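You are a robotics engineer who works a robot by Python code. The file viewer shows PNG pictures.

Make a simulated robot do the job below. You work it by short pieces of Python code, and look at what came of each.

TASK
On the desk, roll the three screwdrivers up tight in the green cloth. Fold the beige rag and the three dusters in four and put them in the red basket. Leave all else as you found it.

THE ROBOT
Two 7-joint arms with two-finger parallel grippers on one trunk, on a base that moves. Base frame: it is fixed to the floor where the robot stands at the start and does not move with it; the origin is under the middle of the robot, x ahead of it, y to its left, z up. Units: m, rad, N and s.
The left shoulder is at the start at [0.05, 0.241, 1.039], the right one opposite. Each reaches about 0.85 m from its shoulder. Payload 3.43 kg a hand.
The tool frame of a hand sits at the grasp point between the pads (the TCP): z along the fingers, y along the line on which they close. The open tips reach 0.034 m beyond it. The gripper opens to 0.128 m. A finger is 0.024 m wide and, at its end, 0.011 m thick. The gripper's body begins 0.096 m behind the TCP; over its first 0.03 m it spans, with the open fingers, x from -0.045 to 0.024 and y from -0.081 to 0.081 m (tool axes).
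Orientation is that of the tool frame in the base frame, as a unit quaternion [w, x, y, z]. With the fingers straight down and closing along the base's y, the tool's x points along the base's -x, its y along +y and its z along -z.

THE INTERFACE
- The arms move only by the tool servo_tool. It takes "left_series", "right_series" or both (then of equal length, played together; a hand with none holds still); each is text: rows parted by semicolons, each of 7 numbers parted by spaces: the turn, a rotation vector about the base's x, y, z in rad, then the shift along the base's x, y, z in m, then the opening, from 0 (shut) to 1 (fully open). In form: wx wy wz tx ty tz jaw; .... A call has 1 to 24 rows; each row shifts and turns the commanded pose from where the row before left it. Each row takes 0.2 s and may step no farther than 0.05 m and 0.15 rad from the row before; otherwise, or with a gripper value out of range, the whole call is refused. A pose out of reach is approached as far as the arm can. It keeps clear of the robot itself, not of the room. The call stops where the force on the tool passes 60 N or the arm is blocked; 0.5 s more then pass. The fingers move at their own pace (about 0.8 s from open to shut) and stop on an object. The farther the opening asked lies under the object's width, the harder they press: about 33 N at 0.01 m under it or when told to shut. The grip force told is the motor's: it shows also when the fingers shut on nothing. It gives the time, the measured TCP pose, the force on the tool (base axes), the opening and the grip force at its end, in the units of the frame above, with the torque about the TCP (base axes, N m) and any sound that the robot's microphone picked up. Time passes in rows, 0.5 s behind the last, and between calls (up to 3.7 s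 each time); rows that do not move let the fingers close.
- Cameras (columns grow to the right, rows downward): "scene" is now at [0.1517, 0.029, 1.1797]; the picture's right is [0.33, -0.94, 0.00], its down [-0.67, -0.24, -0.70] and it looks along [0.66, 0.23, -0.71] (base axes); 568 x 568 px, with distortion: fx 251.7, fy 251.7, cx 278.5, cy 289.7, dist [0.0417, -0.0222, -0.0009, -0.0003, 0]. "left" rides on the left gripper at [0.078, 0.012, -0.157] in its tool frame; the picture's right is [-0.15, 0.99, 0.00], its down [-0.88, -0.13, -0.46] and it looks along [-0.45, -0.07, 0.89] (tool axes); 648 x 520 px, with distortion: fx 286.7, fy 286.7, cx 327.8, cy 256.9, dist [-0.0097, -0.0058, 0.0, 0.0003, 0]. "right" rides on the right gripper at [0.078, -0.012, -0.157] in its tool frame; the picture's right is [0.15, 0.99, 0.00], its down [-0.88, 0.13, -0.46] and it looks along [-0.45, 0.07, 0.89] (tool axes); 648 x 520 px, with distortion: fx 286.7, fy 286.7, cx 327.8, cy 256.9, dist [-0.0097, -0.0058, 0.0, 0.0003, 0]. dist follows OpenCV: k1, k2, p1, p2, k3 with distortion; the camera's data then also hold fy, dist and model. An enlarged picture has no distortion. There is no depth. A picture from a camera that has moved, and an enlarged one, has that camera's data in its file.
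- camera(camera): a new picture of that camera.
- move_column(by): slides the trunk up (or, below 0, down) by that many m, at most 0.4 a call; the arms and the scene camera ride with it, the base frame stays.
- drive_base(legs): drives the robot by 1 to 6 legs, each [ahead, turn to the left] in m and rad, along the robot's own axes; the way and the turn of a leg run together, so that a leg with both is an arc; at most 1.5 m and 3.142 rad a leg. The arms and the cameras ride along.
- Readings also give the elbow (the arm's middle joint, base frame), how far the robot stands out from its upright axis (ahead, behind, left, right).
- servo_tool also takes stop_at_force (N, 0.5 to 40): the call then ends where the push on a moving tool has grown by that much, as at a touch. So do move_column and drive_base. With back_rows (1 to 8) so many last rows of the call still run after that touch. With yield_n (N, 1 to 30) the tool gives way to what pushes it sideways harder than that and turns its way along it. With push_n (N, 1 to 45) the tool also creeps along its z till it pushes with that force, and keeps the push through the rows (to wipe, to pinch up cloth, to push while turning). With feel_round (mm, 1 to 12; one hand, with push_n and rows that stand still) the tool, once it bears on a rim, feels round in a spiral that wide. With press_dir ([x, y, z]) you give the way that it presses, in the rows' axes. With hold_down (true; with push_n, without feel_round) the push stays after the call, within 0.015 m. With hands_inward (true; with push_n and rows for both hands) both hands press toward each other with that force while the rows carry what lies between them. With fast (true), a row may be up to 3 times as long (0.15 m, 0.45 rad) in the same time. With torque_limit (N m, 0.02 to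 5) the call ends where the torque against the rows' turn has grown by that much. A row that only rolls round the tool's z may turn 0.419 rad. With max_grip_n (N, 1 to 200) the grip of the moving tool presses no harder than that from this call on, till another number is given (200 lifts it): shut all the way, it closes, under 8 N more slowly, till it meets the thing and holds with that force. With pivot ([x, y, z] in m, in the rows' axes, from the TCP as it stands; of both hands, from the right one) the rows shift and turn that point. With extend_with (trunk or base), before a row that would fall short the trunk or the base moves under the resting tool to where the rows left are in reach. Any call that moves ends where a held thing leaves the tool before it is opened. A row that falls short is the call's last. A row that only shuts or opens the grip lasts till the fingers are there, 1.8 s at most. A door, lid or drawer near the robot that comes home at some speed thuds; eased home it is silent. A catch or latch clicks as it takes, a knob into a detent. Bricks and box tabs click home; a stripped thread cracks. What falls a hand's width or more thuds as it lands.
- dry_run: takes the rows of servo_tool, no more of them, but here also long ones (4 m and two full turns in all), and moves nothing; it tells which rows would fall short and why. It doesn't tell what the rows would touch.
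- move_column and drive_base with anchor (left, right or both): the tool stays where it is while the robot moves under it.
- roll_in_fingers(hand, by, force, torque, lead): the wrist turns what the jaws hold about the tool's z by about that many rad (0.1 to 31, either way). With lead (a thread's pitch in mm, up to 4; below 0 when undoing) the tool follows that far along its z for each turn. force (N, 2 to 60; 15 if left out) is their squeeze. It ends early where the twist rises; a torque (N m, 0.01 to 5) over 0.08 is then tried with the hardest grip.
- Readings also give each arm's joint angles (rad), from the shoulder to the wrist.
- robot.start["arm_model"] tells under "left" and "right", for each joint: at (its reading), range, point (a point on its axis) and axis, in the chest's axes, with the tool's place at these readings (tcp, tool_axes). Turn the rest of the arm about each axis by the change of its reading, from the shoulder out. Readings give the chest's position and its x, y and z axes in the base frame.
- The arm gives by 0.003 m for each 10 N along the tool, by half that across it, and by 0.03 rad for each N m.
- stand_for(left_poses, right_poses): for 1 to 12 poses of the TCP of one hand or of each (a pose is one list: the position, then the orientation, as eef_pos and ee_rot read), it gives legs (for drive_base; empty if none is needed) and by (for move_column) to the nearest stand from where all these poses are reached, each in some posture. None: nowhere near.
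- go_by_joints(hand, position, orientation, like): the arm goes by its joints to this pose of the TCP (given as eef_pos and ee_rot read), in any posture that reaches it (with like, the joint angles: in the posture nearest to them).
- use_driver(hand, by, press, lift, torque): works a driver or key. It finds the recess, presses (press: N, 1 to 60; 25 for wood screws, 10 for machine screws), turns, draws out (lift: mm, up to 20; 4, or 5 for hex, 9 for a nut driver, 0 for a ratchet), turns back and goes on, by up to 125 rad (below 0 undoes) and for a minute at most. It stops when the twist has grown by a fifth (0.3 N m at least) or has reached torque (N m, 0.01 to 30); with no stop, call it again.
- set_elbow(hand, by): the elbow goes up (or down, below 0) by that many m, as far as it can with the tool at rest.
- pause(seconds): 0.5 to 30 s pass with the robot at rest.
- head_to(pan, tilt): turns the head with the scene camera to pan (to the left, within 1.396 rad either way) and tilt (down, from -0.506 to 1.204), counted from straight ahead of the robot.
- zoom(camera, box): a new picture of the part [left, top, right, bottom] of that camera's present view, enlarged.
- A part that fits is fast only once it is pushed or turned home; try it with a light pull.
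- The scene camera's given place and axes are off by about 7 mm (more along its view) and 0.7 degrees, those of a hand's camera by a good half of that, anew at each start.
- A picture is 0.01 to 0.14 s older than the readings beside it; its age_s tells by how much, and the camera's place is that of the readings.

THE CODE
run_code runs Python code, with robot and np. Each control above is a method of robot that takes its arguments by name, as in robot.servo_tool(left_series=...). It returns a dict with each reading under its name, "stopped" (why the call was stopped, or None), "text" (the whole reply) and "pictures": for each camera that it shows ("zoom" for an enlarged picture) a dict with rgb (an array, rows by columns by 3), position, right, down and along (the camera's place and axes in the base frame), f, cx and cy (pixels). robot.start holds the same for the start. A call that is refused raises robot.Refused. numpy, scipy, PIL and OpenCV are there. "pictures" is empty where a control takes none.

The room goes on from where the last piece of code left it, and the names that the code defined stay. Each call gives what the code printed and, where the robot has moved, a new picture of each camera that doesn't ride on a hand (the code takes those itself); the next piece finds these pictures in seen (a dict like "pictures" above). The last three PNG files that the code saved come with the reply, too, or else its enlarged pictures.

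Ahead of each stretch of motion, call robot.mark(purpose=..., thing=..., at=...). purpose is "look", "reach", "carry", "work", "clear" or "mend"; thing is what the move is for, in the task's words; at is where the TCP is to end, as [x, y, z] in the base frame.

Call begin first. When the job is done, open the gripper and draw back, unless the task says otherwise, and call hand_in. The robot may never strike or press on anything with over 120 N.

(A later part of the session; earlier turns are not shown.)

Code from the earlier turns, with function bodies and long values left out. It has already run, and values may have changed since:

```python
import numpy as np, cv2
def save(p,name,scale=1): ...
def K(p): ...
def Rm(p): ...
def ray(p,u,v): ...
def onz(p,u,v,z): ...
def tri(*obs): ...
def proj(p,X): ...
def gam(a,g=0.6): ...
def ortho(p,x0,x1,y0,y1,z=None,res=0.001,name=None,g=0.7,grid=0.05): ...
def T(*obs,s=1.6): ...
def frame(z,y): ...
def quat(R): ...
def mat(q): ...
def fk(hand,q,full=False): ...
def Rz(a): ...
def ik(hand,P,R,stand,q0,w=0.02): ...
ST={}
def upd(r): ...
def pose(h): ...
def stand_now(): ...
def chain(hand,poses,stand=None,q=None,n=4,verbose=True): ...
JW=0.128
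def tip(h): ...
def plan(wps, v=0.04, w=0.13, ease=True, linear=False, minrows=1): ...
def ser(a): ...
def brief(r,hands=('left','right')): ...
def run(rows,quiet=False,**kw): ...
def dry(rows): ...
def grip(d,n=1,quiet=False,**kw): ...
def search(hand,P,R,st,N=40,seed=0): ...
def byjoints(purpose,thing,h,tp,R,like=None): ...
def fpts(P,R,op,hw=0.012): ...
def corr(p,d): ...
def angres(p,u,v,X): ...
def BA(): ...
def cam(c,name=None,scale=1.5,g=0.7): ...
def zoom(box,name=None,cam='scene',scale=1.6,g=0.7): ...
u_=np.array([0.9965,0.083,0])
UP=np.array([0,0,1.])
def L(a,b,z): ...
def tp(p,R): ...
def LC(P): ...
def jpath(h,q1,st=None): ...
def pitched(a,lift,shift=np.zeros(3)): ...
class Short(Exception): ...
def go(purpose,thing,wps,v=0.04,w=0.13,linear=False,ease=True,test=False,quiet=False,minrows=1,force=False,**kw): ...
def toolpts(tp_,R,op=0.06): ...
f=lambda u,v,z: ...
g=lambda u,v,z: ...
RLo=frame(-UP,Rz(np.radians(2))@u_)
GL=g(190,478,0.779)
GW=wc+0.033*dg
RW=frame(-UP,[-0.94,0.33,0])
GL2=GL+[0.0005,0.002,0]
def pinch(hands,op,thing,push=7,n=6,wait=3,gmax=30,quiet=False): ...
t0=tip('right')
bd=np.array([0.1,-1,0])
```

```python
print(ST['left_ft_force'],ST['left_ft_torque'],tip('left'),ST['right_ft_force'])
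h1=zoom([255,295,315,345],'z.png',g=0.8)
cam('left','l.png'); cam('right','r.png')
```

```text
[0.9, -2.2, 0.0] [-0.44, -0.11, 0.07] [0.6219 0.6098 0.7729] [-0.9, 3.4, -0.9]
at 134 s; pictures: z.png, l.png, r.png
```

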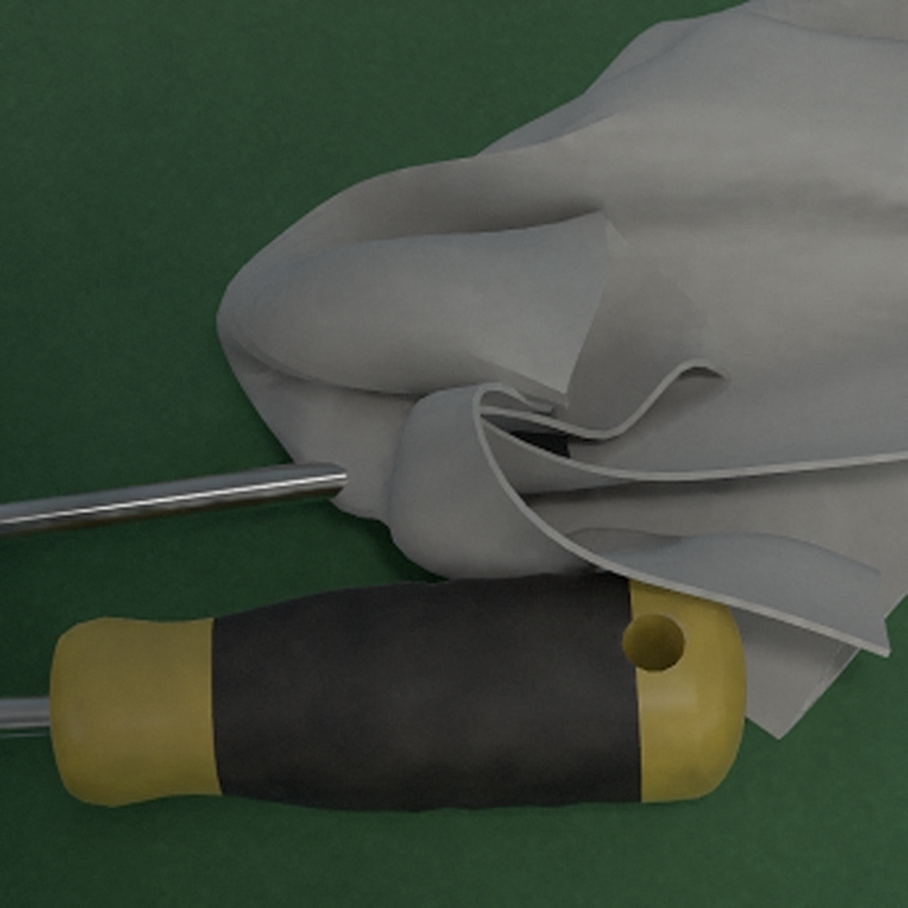

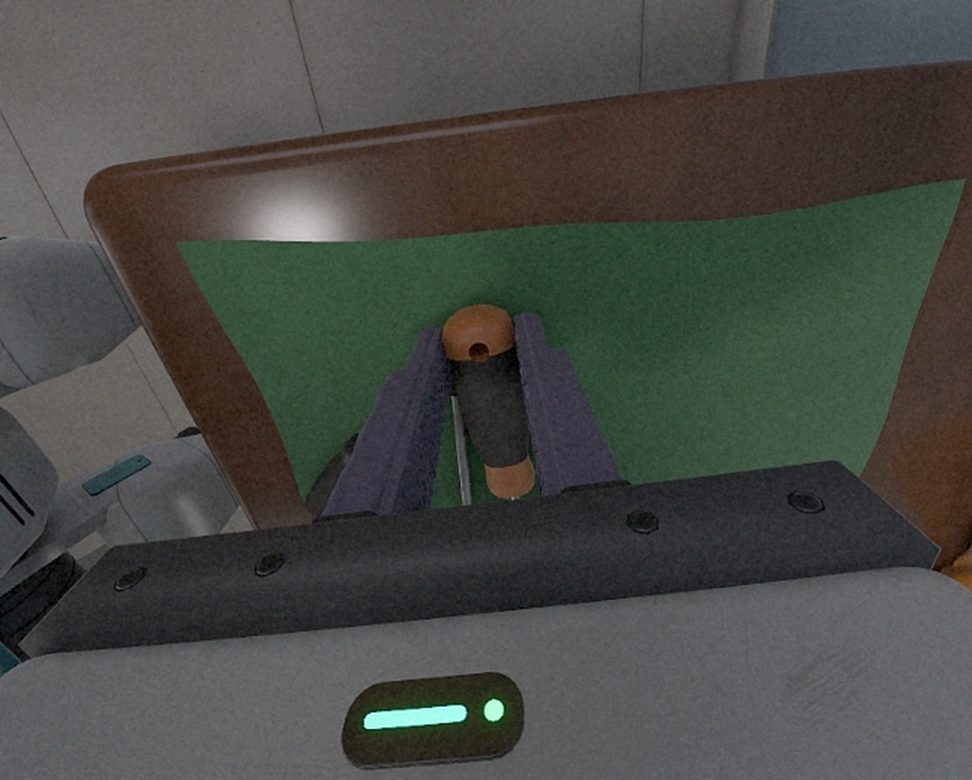

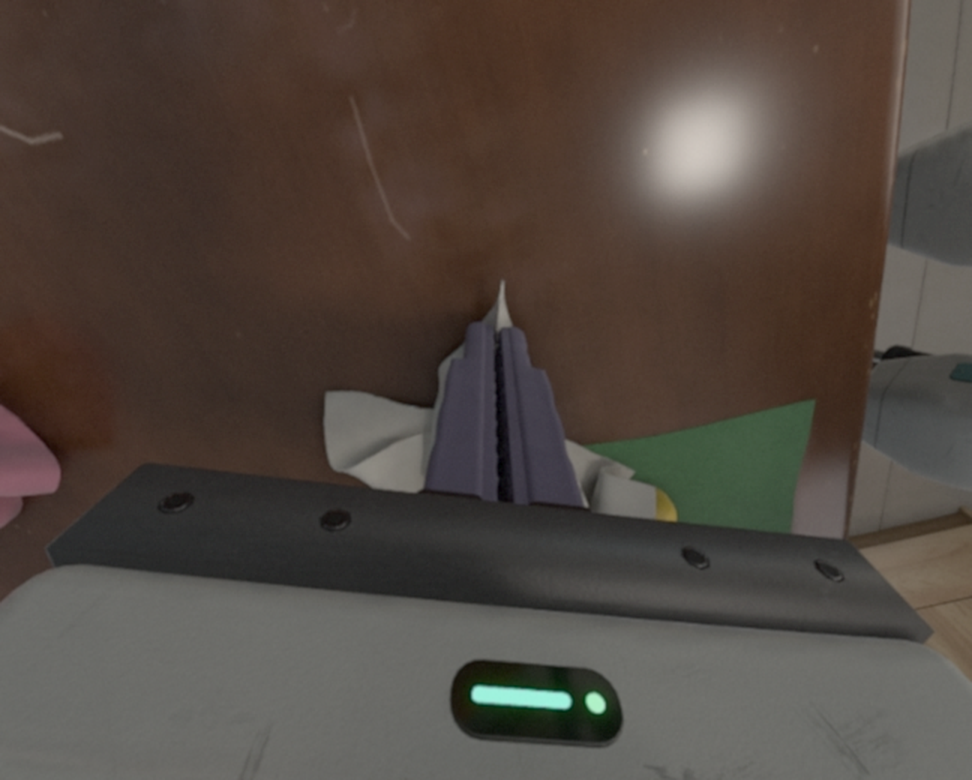

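```python
r=grip({'left':0.0},quiet=True,max_grip_n=35)
t0=tip('right'); bd=np.array([0.17,-0.985,0])
r=go('mend','white duster',{'right':[(t0+0.04*bd,None,None)]},v=0.002,stop_at_force=24,ease=False)
print(ST['left_ft_force'],tip('left'))
h1=zoom([255,285,335,355],'z.png',g=0.8)
```

```text
right tip [0.685  0.2659 0.7783] z [-0.01  0.07 -1.  ] y [-0.95  0.32  0.03] F [0.4, 4.9, 0.1] open 0.0022 grip 33.5 q [ 1.55  0.78 -1.81  1.64  1.58 -1.27 -0.29] elb [0.506, 0.02, 1.123]
t 139.3 stopped stopped in row 19 (right hand): the force on the tool changed by as much as was asked; the commanded pose now lies on the row's line, as far along as the tool got chest z 1.1314 ["right joints allow a turn about the tool's z of: [3.142, -2.618]", 'stops so far: 2', "stopped in row 19 (right hand): the force on the tool changed by as much as was asked; the commanded pose now lies on the row's line, as far along as the tool got"]
[1.2, -5.1, -1.2] [0.6244 0.595  0.7752]
at 139 s; pictures: scene, z.png
```

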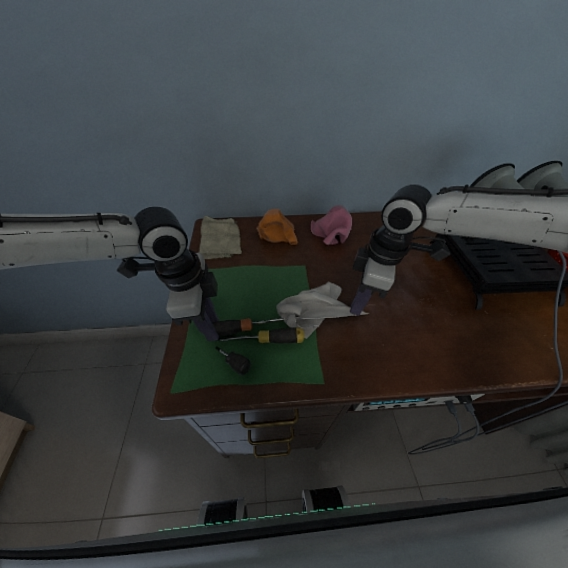

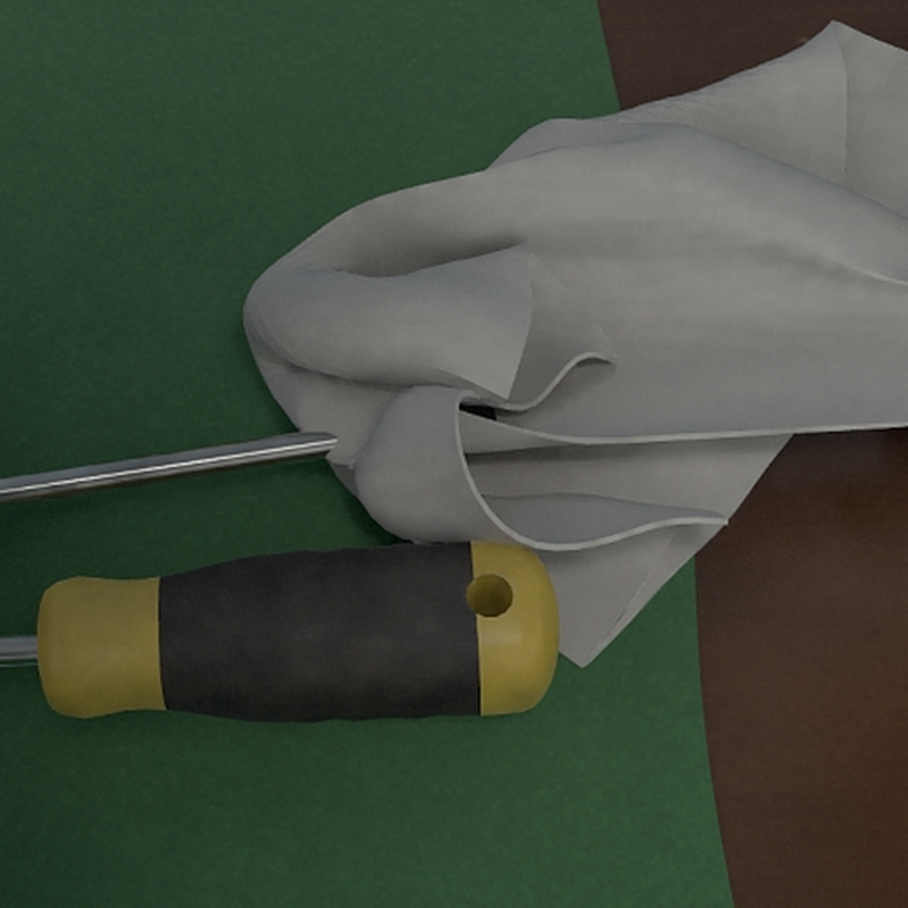

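```python
RLo2=frame(-UP,Rz(np.radians(2))@u_)
tl=tip('left'); tr=tip('right')
r=go('mend','white duster',{'left':[(tl+[0.005,-0.015,0.03],RLo2,None),([0.665,0.49,0.825],RLo2,None)],'right':[(tr+[0.005,0.0,0.02],RW,None),([0.715,0.18,0.785],RW,None)]},v=0.03)
r=grip({'right':0.03},quiet=True)
h2=zoom([230,260,430,380],'z.png',g=0.8); pl5=cam('left','l.png')
```

```text
left tip [0.6647 0.4926 0.8248] z [-0.    0.01 -1.  ] y [ 0.99  0.12 -0.  ] F [0.2, 0.8, -1.0] open 0.0311 grip 32.2 q [ 1.66  0.14 -1.82  1.32  1.71 -1.38 -0.4 ] elb [0.501, 0.735, 1.153]
right tip [0.7155 0.1766 0.7849] z [ 0.   -0.01 -1.  ] y [-0.94  0.34 -0.01] F [0.9, 1.1, -1.0] open 0.0022 grip 33.0 q [ 1.59  0.88 -1.84  1.51  1.59 -1.32 -0.48] elb [0.489, -0.002, 1.13]
t 143.2 stopped None chest z 1.1314 ["left joints allow a turn about the tool's z of: [2.443, -3.491]", "right joints allow a turn about the tool's z of: [3.491, -2.443]", 'stops so far: 2']
at 144 s; pictures: scene, z.png, l.png
```

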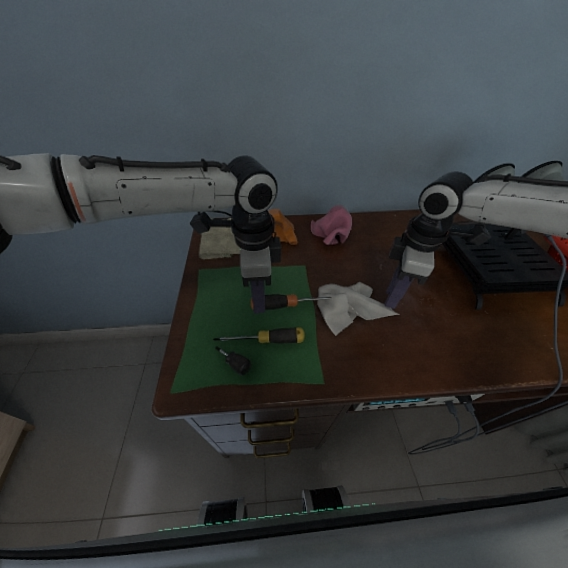

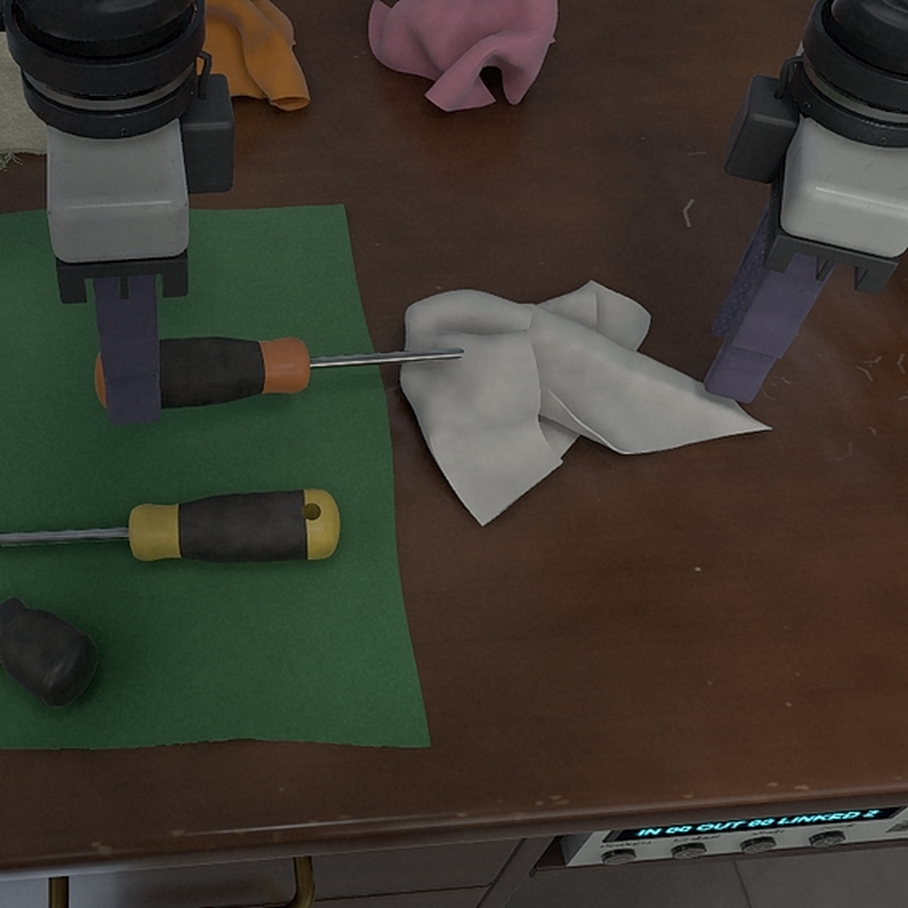

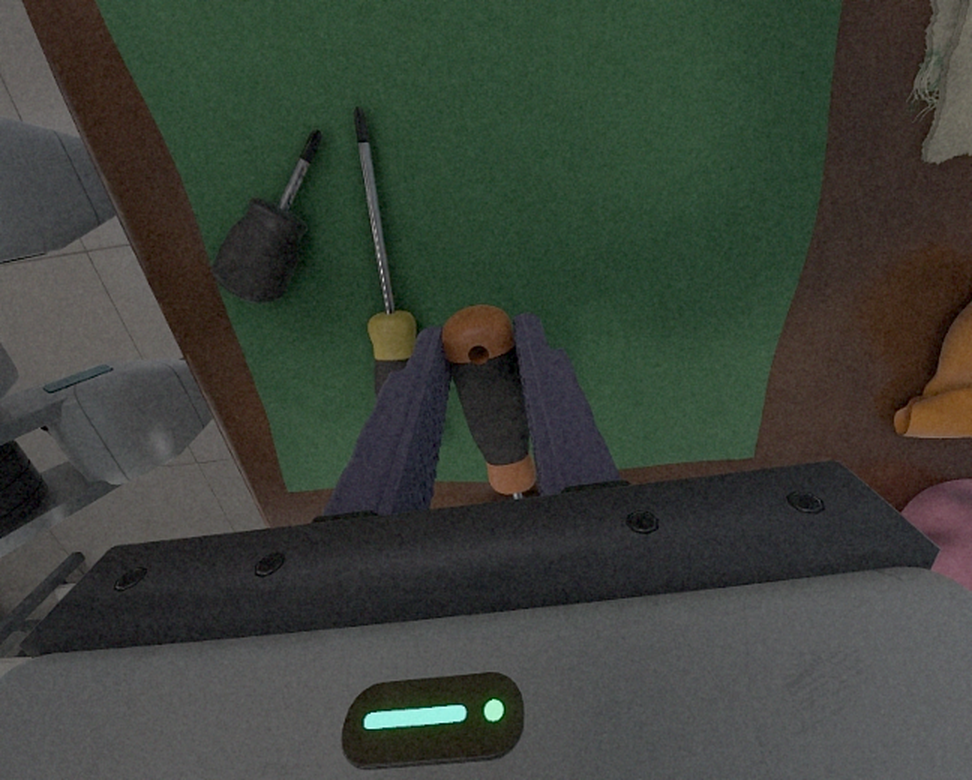

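```python
RR=frame(-UP,-(Rz(np.radians(5))@u_))
print(onz(h2,310/1.6,363/1.6,0.826),onz(h2,465/1.6,353/1.6,0.815),onz(h2,96/1.6,378/1.6,0.832))
r=go('mend','white duster',{'right':[(tip('right')+[-0.005,0.03,0.06],RW,None),([0.675,0.355,0.865],RR,0.03)]},v=0.04)
pr18=cam('right','r.png'); h3=zoom([230,260,430,380],'z.png',g=0.8); h4=zoom([250,150,410,330],'z2.png',cam='right')
```

```text
[0.6756 0.4072 0.826 ] [0.6927 0.3276 0.815 ] [0.6592 0.5102 0.832 ]
right tip [0.6747 0.3548 0.8648] z [ 0. -0. -1.] y [-0.99 -0.17 -0.  ] F [1.5, -1.3, -1.5] open 0.0303 grip 0.1 q [ 1.71  0.54 -1.75  1.61  1.68 -1.46 -0.57] elb [0.54, 0.088, 1.165]
t 146.1 stopped None chest z 1.1307 ["right joints allow a turn about the tool's z of: [3.142, -2.443]", 'stops so far: 2']
at 146 s; pictures: scene, r.png, z.png, z2.png
```

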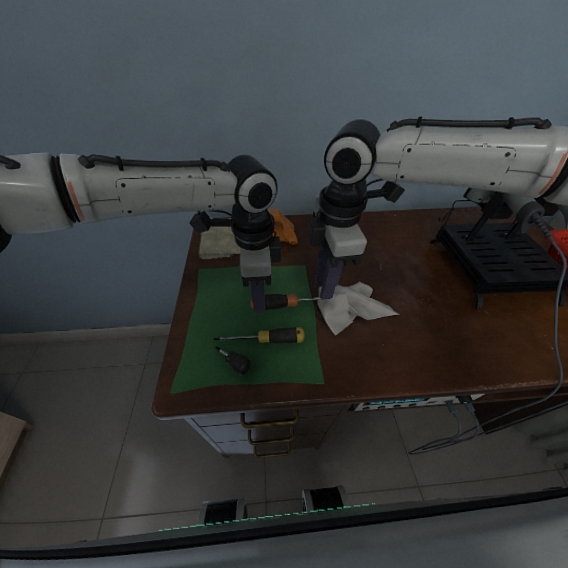

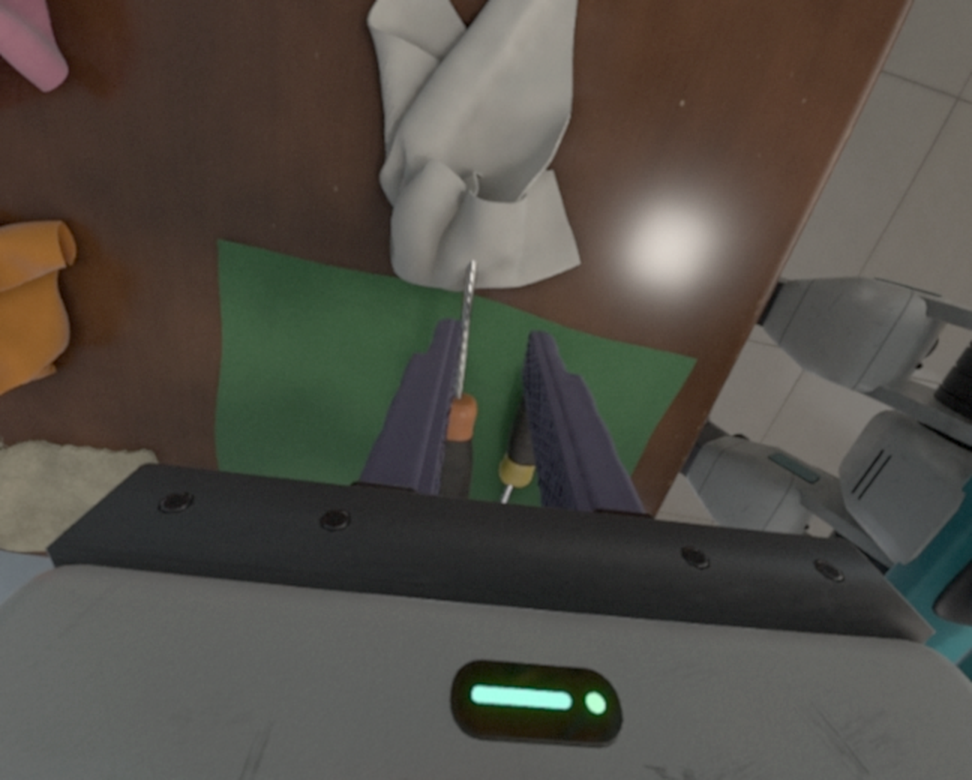

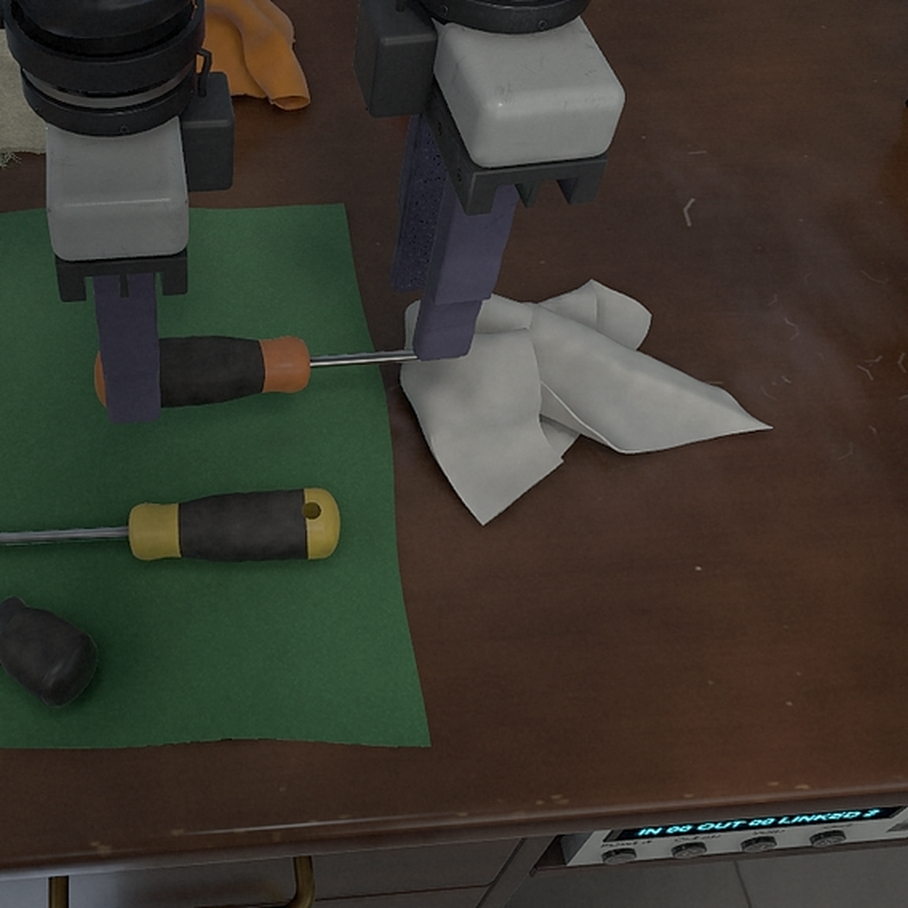

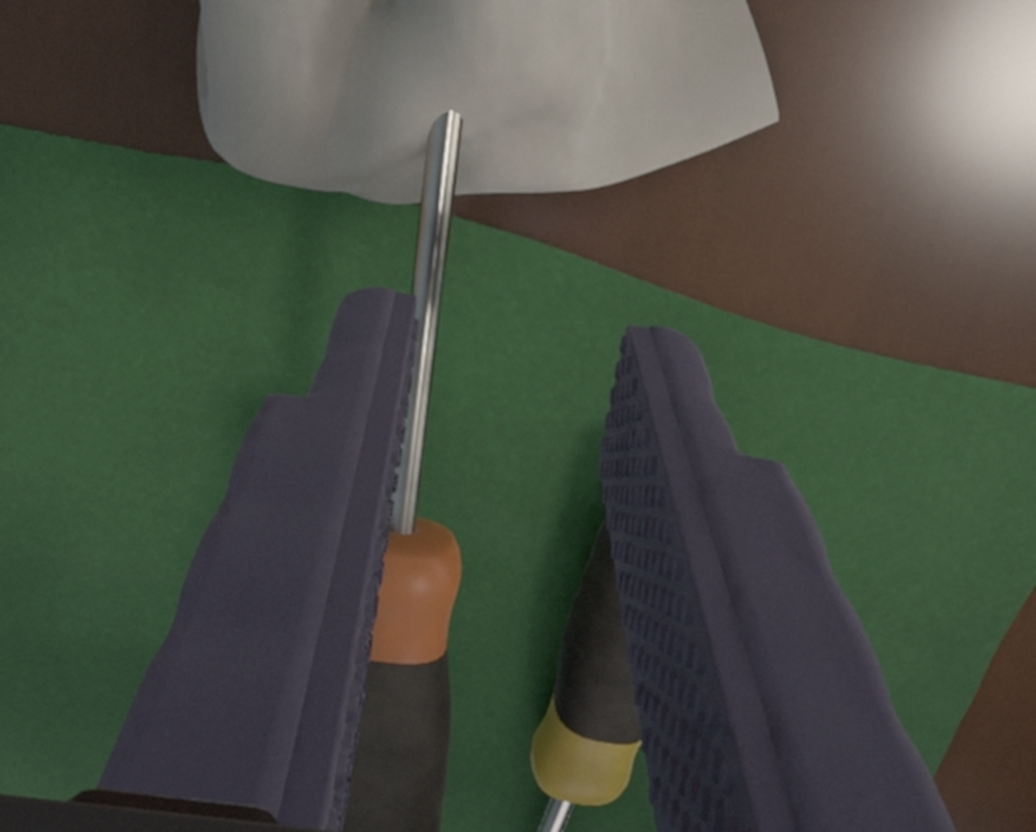

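```python
N_,e=T((h2,310,363),(h4,403,532)); print(N_,e); Pz,e=T((h2,463,353),(h4,451,112)); print(Pz,e)
ax=(Pz-N_)/np.linalg.norm(Pz-N_); print(ax)
yy=np.cross(-UP,ax); zz_=np.cross(ax,yy); RR=frame(zz_,yy); print(RR)
C_=N_+0.036*ax
r=go('mend','white duster',{'right':[(C_-0.015*RR[:,2],RR,0.028),(C_+0.012*RR[:,2],RR,0.028)]},v=0.015)
r=grip({'right':0.008},max_grip_n=30)
h4=zoom([250,150,410,330],'z2.png',cam='right'); print(ST['left_ft_force'])
```

```text
[0.6788 0.4072 0.8223] [0.0004, 0.0004]
[0.6939 0.3282 0.8134] [0.0001, 0.0001]
[ 0.187  -0.9761 -0.111 ]
[[ 0.187  -0.9821 -0.0209]
 [-0.9761 -0.1881  0.109 ]
 [-0.111  -0.     -0.9938]]
right tip [0.6856 0.3735 0.8064] z [-0.02  0.11 -0.99] y [-0.98 -0.19  0.  ] F [0.6, -1.4, 0.0] open 0.0272 grip 0.1 q [ 1.56  0.54 -1.74  1.53  1.64 -1.31 -0.67] elb [0.541, 0.087, 1.125]
t 147.8 stopped None chest z 1.1307 ["right joints allow a turn about the tool's z of: [3.665, -2.269]", 'stops so far: 2']
right tip [0.6858 0.3736 0.8063] z [-0.02  0.11 -0.99] y [-0.98 -0.19 -0.  ] F [0.7, -1.5, 0.1] open 0.0083 grip 0.1 q [ 1.56  0.54 -1.74  1.53  1.64 -1.31 -0.67] elb [0.541, 0.087, 1.125]
t 148.5 stopped None chest z 1.1307 ["right joints allow a turn about the tool's z of: [3.665, -2.269]", 'stops so far: 2']
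[0.1, 1.1, -1.1]
at 149 s; pictures: scene, z2.png
```

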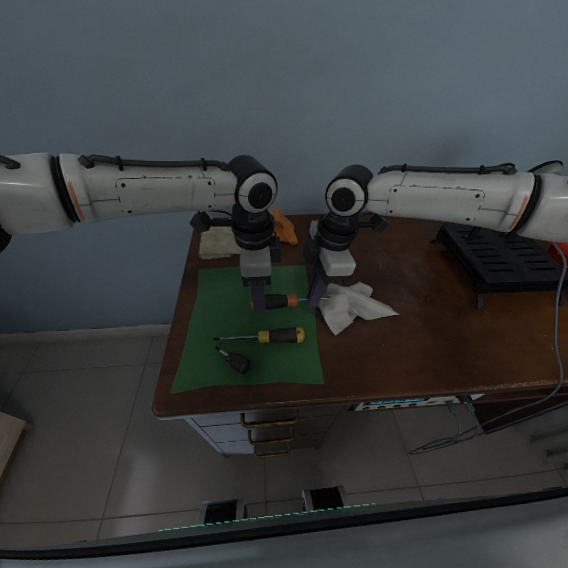

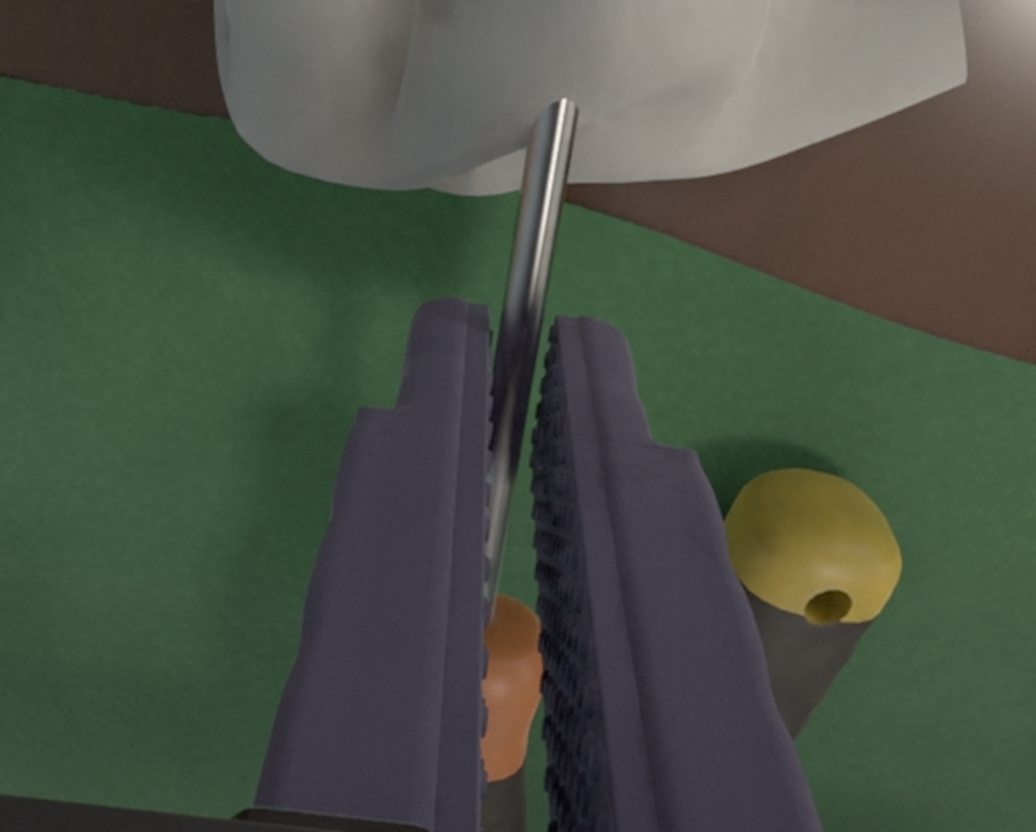

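```python
r=grip({'right':0.0},max_grip_n=2,quiet=True); print(ST['right_opening'],ST['right_gripper_force'])
tl=tip('left')
r=go('mend','white duster',{'left':[(tl-0.075*ax,None,None)]},v=0.004,stop_at_force=30,ease=False)
print(ST['right_ft_force'],ST['right_opening'],tip('right'))
h4=zoom([250,150,410,330],'z2.png',cam='right'); h3=zoom([230,260,400,370],'z.png',g=0.8)
```

```text
0.0058 4.2
left tip [0.6531 0.5507 0.8344] z [ 0.01 -0.04 -1.  ] y [0.99 0.12 0.  ] F [6.4, -26.2, -3.3] open 0.0311 grip 32.1 q [ 1.69  0.36 -1.82  1.52  1.7  -1.34 -0.43] elb [0.48, 0.802, 1.161]
t 154.1 stopped None chest z 1.1304 ["left joints allow a turn about the tool's z of: [2.443, -3.491]", 'stops so far: 2']
[-5.0, 26.5, 3.0] 0.0061 [0.6815 0.3895 0.8108]
at 154 s; pictures: scene, z2.png, z.png
```

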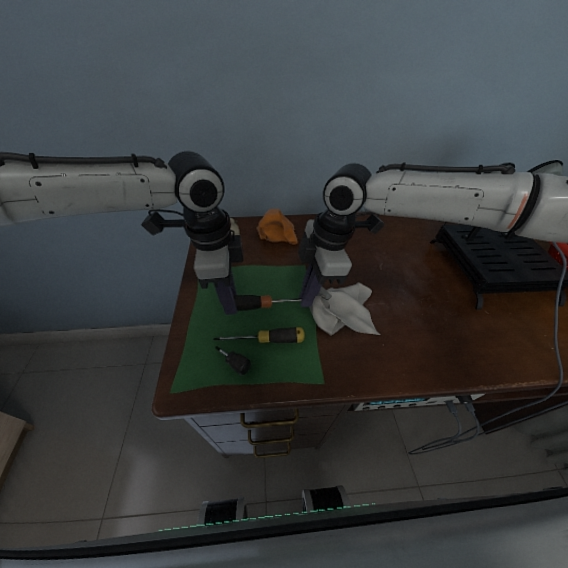

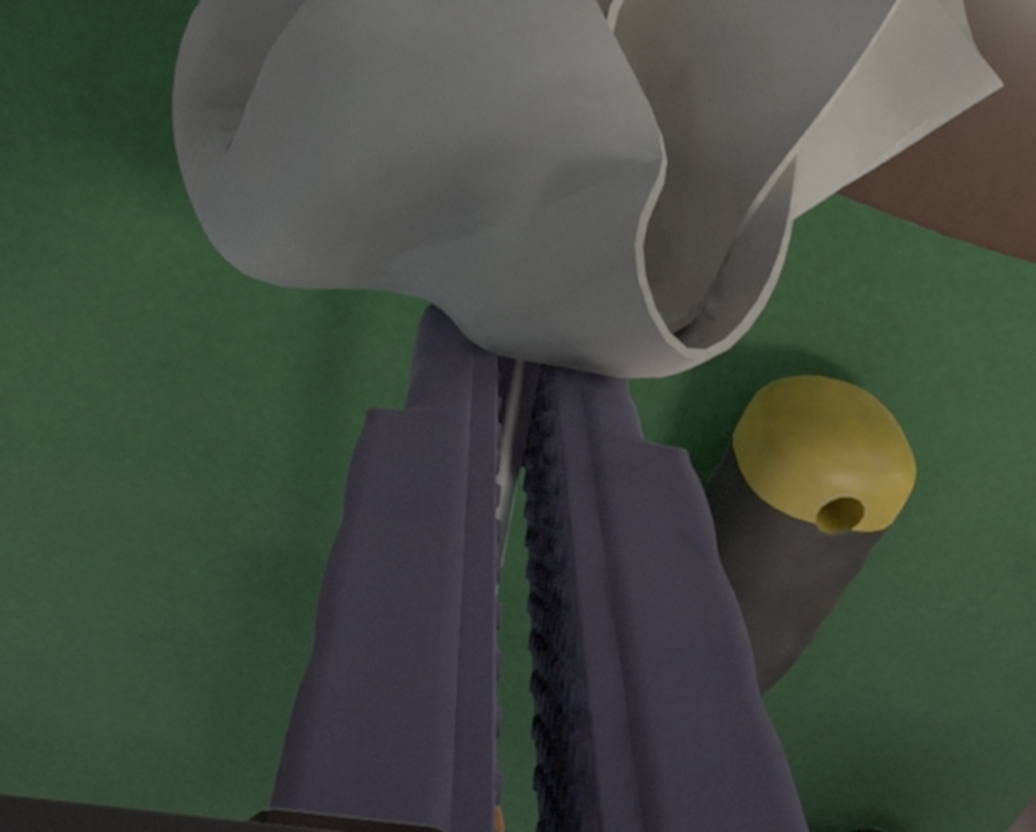

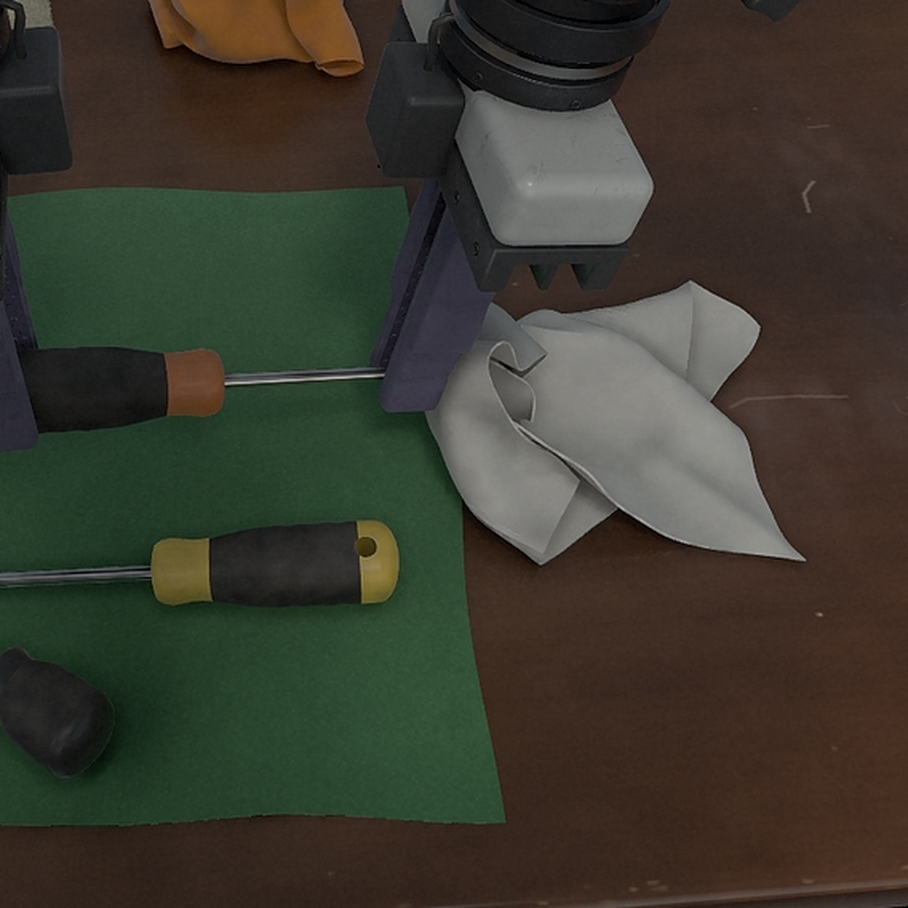

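```python
tl=tip('left')
rows={'left':np.array([[0,0,0,*(-0.002*ax),0.0]]*10)}
robot.mark(purpose='mend',thing='white duster',at=[float(x) for x in pose('left')[0]-0.02*ax])
r=run(rows,stop_at_force=18)
print(ST['right_ft_force'],ST['right_opening'],tip('right'))
h4=zoom([250,150,410,330],'z2.png',cam='right'); h3=zoom([230,260,400,370],'z.png',g=0.8)
```

```text
left tip [0.6481 0.5849 0.8346] z [-0.    0.01 -1.  ] y [0.99 0.12 0.  ] F [0.1, 0.1, -0.2] open 0.0 grip 23.2 q [ 1.7   0.42 -1.83  1.56  1.69 -1.37 -0.45] elb [0.471, 0.819, 1.163]
t 156.5 stopped stopped in row 10 (left hand): the held thing left the tool; the commanded pose is now the measured one chest z 1.1304 ["left joints allow a turn about the tool's z of: [2.443, -3.491]", 'stops so far: 2', 'stopped in row 10 (left hand): the held thing left the tool; the commanded pose is now the measured one']
[1.5, 0.7, -1.1] 0.0066 [0.6855 0.3735 0.8061]
at 157 s; pictures: scene, z2.png, z.png
```

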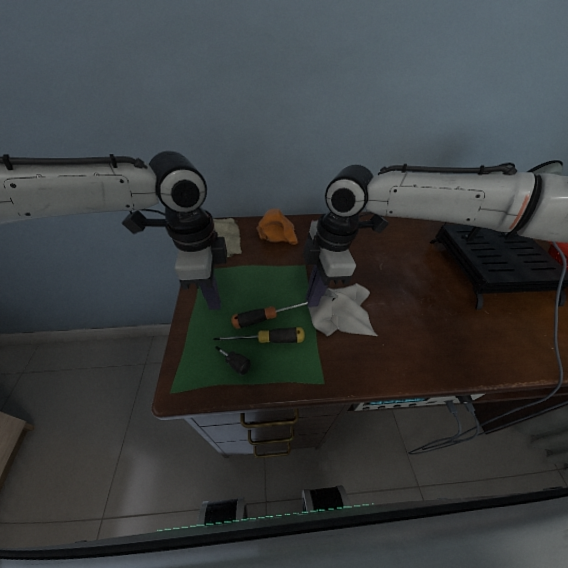

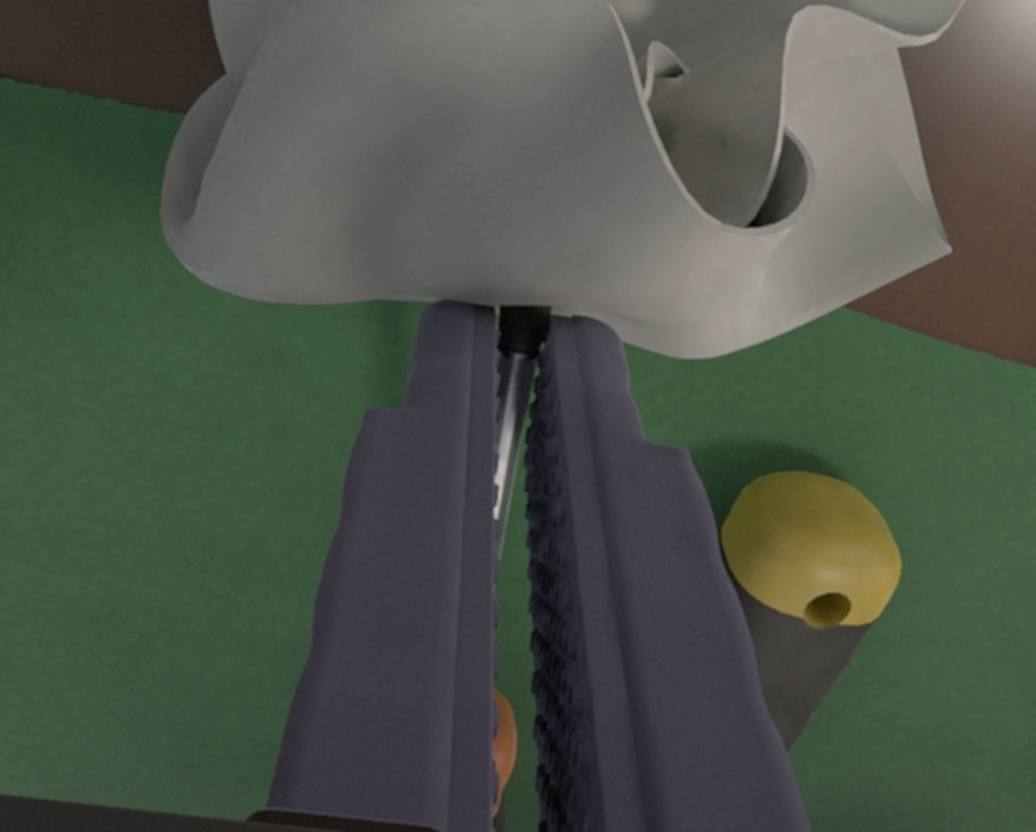

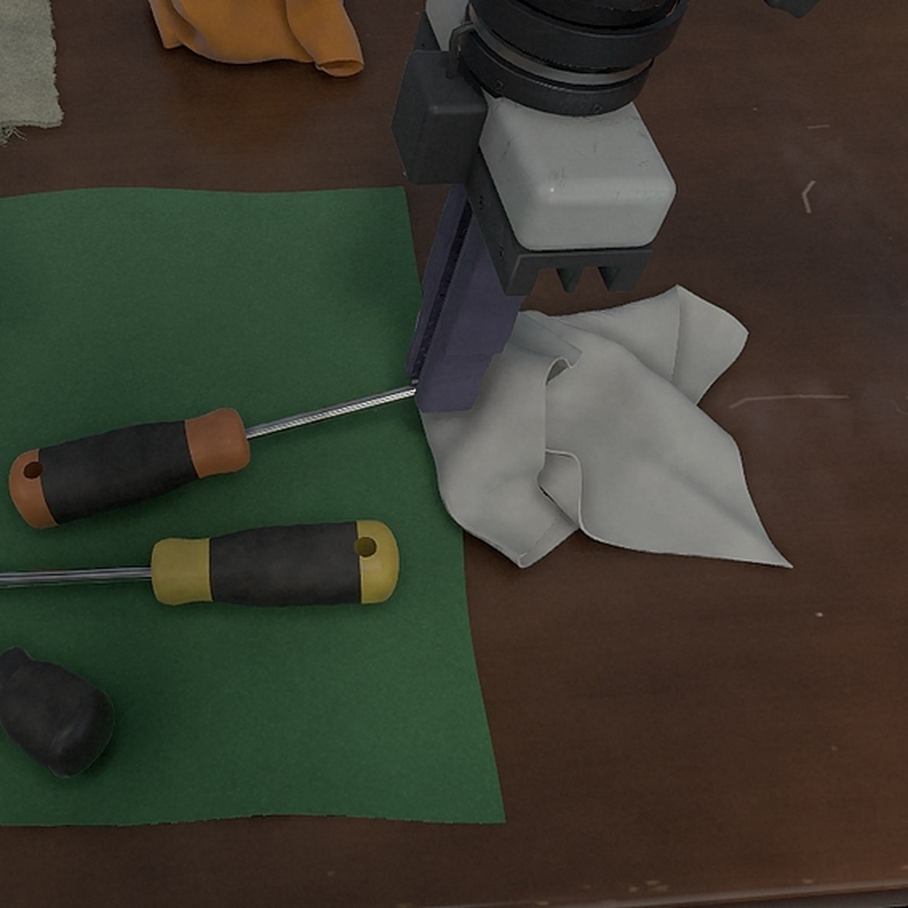

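```python
h5=zoom([215,280,345,360],'z.png',g=0.8); pl6=cam('left','l.png'); h6=zoom([270,220,400,350],'z2.png',cam='left')
```

```text
at 157 s; pictures: z.png, l.png, z2.png
```

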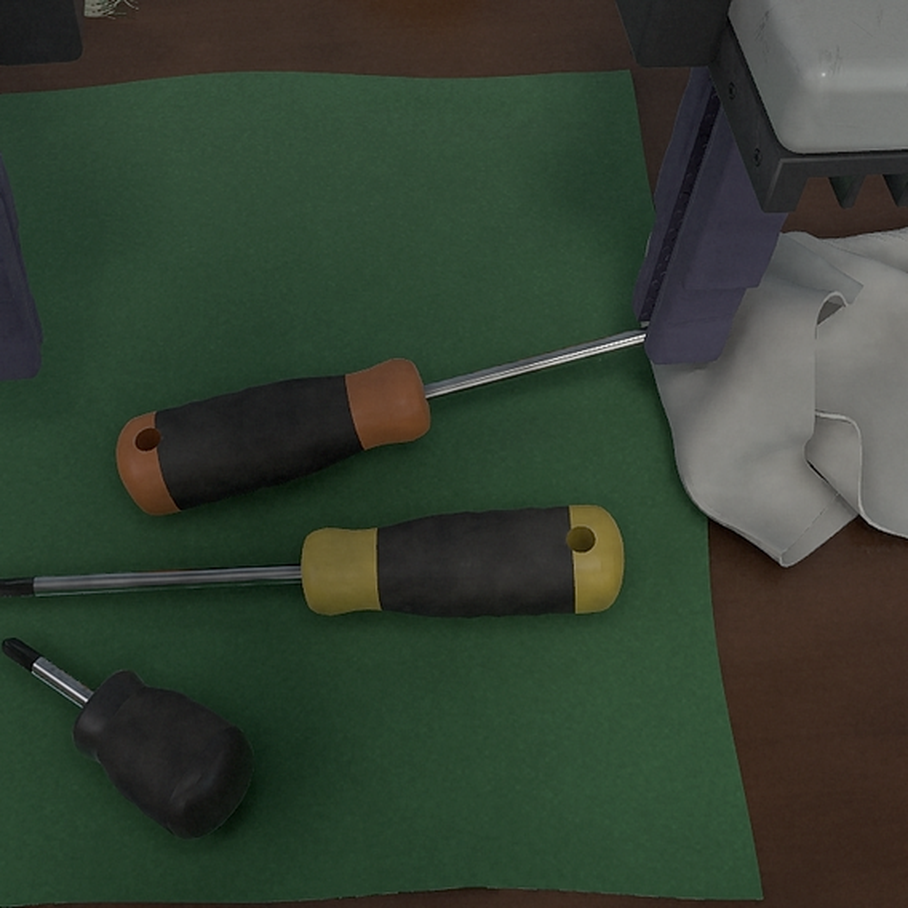

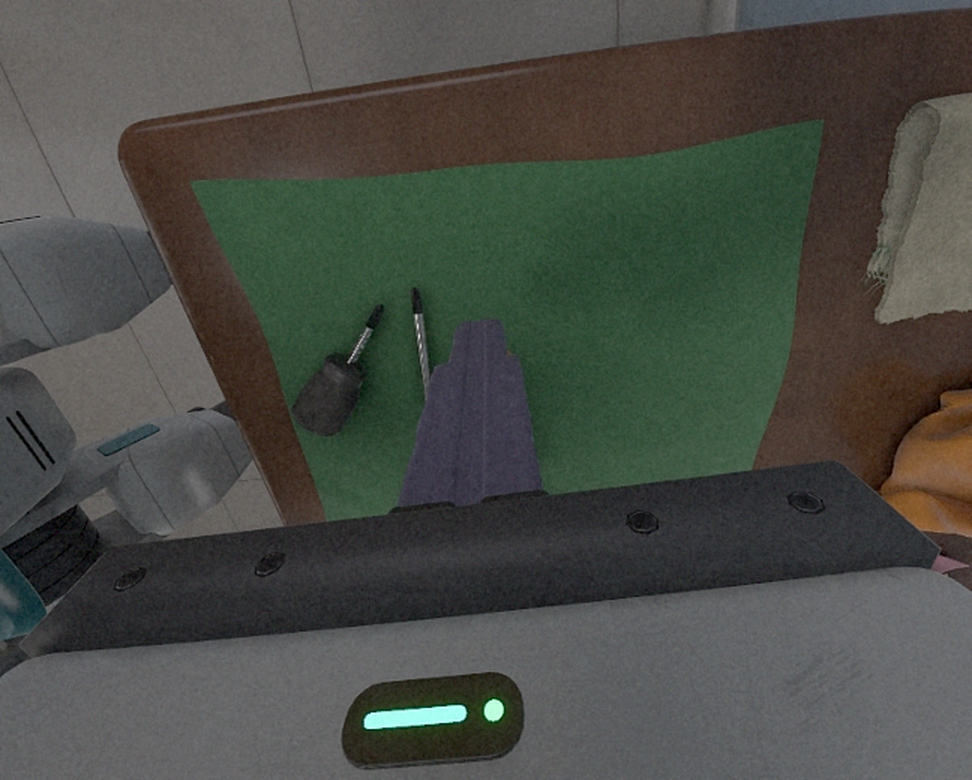

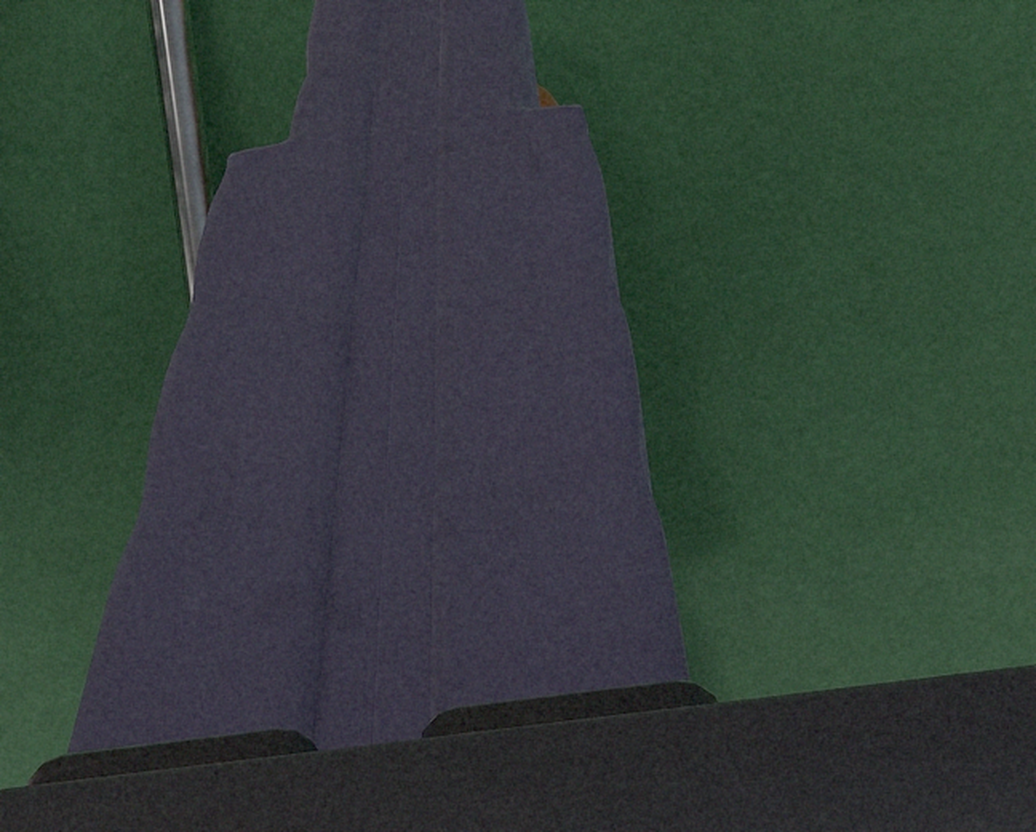

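```python
def onplane(p,u,v,P,n):
    o,w=ray(p,u,v); return o+w*((P-o)@n)/(w@n)
Pr,Rr=pose('right')
A_=onplane(h5,645/1.6,335/1.6,Pr,Rr[:,1]); B_=onz(h5,150/1.6,462/1.6,0.779)
ax=(A_-B_)/np.linalg.norm(A_-B_); print(A_,B_,ax,np.linalg.norm(A_-B_))
def online(p,u,v,P,a):
    o,w=ray(p,u,v); t=np.linalg.lstsq(np.stack([a,-w],1),o-P,rcond=None)[0]; return P+a*t[0]
N_=online(h5,428/1.6,392/1.6,B_,ax); Wz=online(h5,335/1.6,417/1.6,B_,ax); print(N_,Wz,np.linalg.norm(A_-N_),np.linalg.norm(N_-Wz))
yy=np.cross(ax,-UP); RL3=frame(np.cross(-ax,yy),yy); print(RL3)
GL3=Wz+0.012*RL3[:,2]; print(GL3)
r=go('mend','orange screwdriver',{'left':[(GL3-0.05*RL3[:,2],RL3,0.05)]},v=0.025,minrows=5)
cam('left','l.png')
```

```text
[0.6836 0.3835 0.8044] [0.6461 0.5466 0.779 ] [ 0.2217 -0.9635  0.1499] 0.16926318500037693
[0.6671 0.4554 0.7932] [0.66   0.4861 0.7884] 0.07454859821290019 0.03187807847504731
[[-0.2217  0.9745  0.0336]
 [ 0.9635  0.2243 -0.1461]
 [-0.1499 -0.     -0.9887]]
[0.6604 0.4843 0.7766]
left tip [0.6587 0.4912 0.8257] z [ 0.03 -0.15 -0.99] y [0.97 0.22 0.  ] F [0.2, 1.3, -0.1] open 0.0498 grip 0.1 q [ 1.64  0.29 -1.78  1.48  1.7  -1.24 -0.29] elb [0.49, 0.78, 1.146]
t 158.2 stopped None chest z 1.1297 ["left joints allow a turn about the tool's z of: [2.618, -3.316]", 'stops so far: 2']
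at 158 s; pictures: scene, l.png
```

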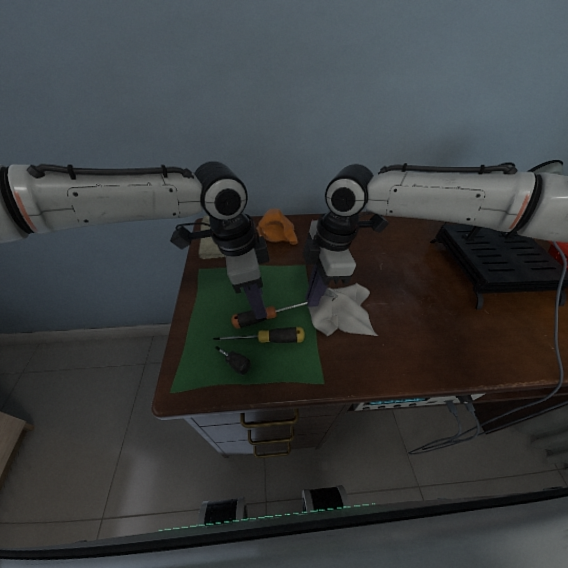

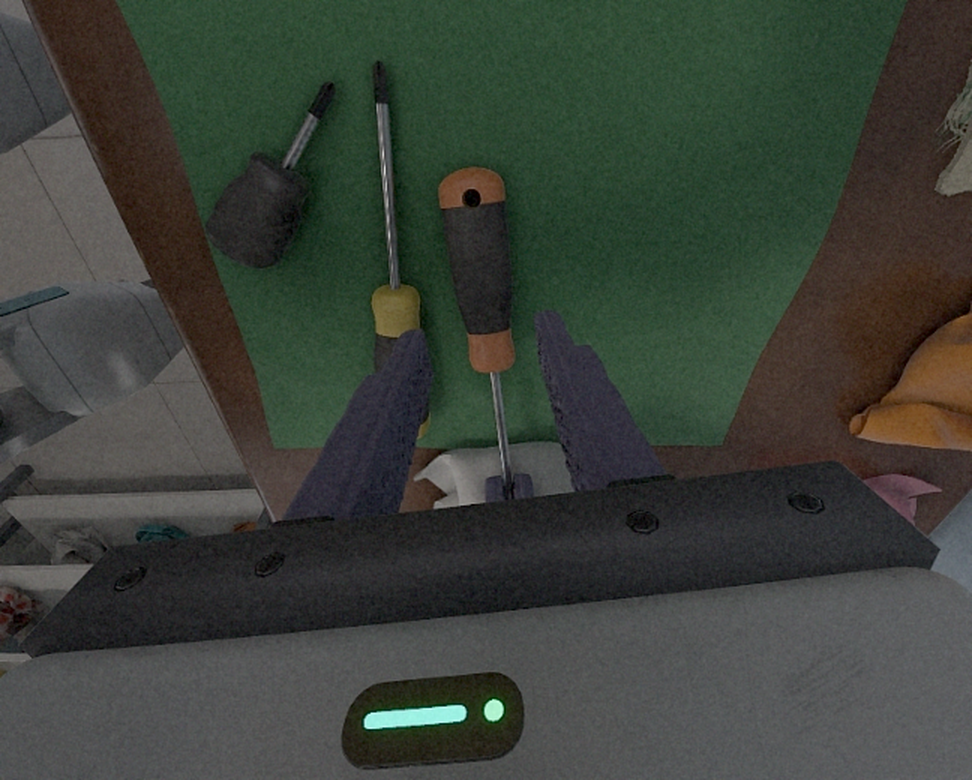

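```python
h6=zoom([280,220,390,340],'z2.png',cam='left'); h7=zoom([290,280,335,325],'z.png',g=0.6)
```

```text
at 158 s; pictures: z2.png, z.png
```

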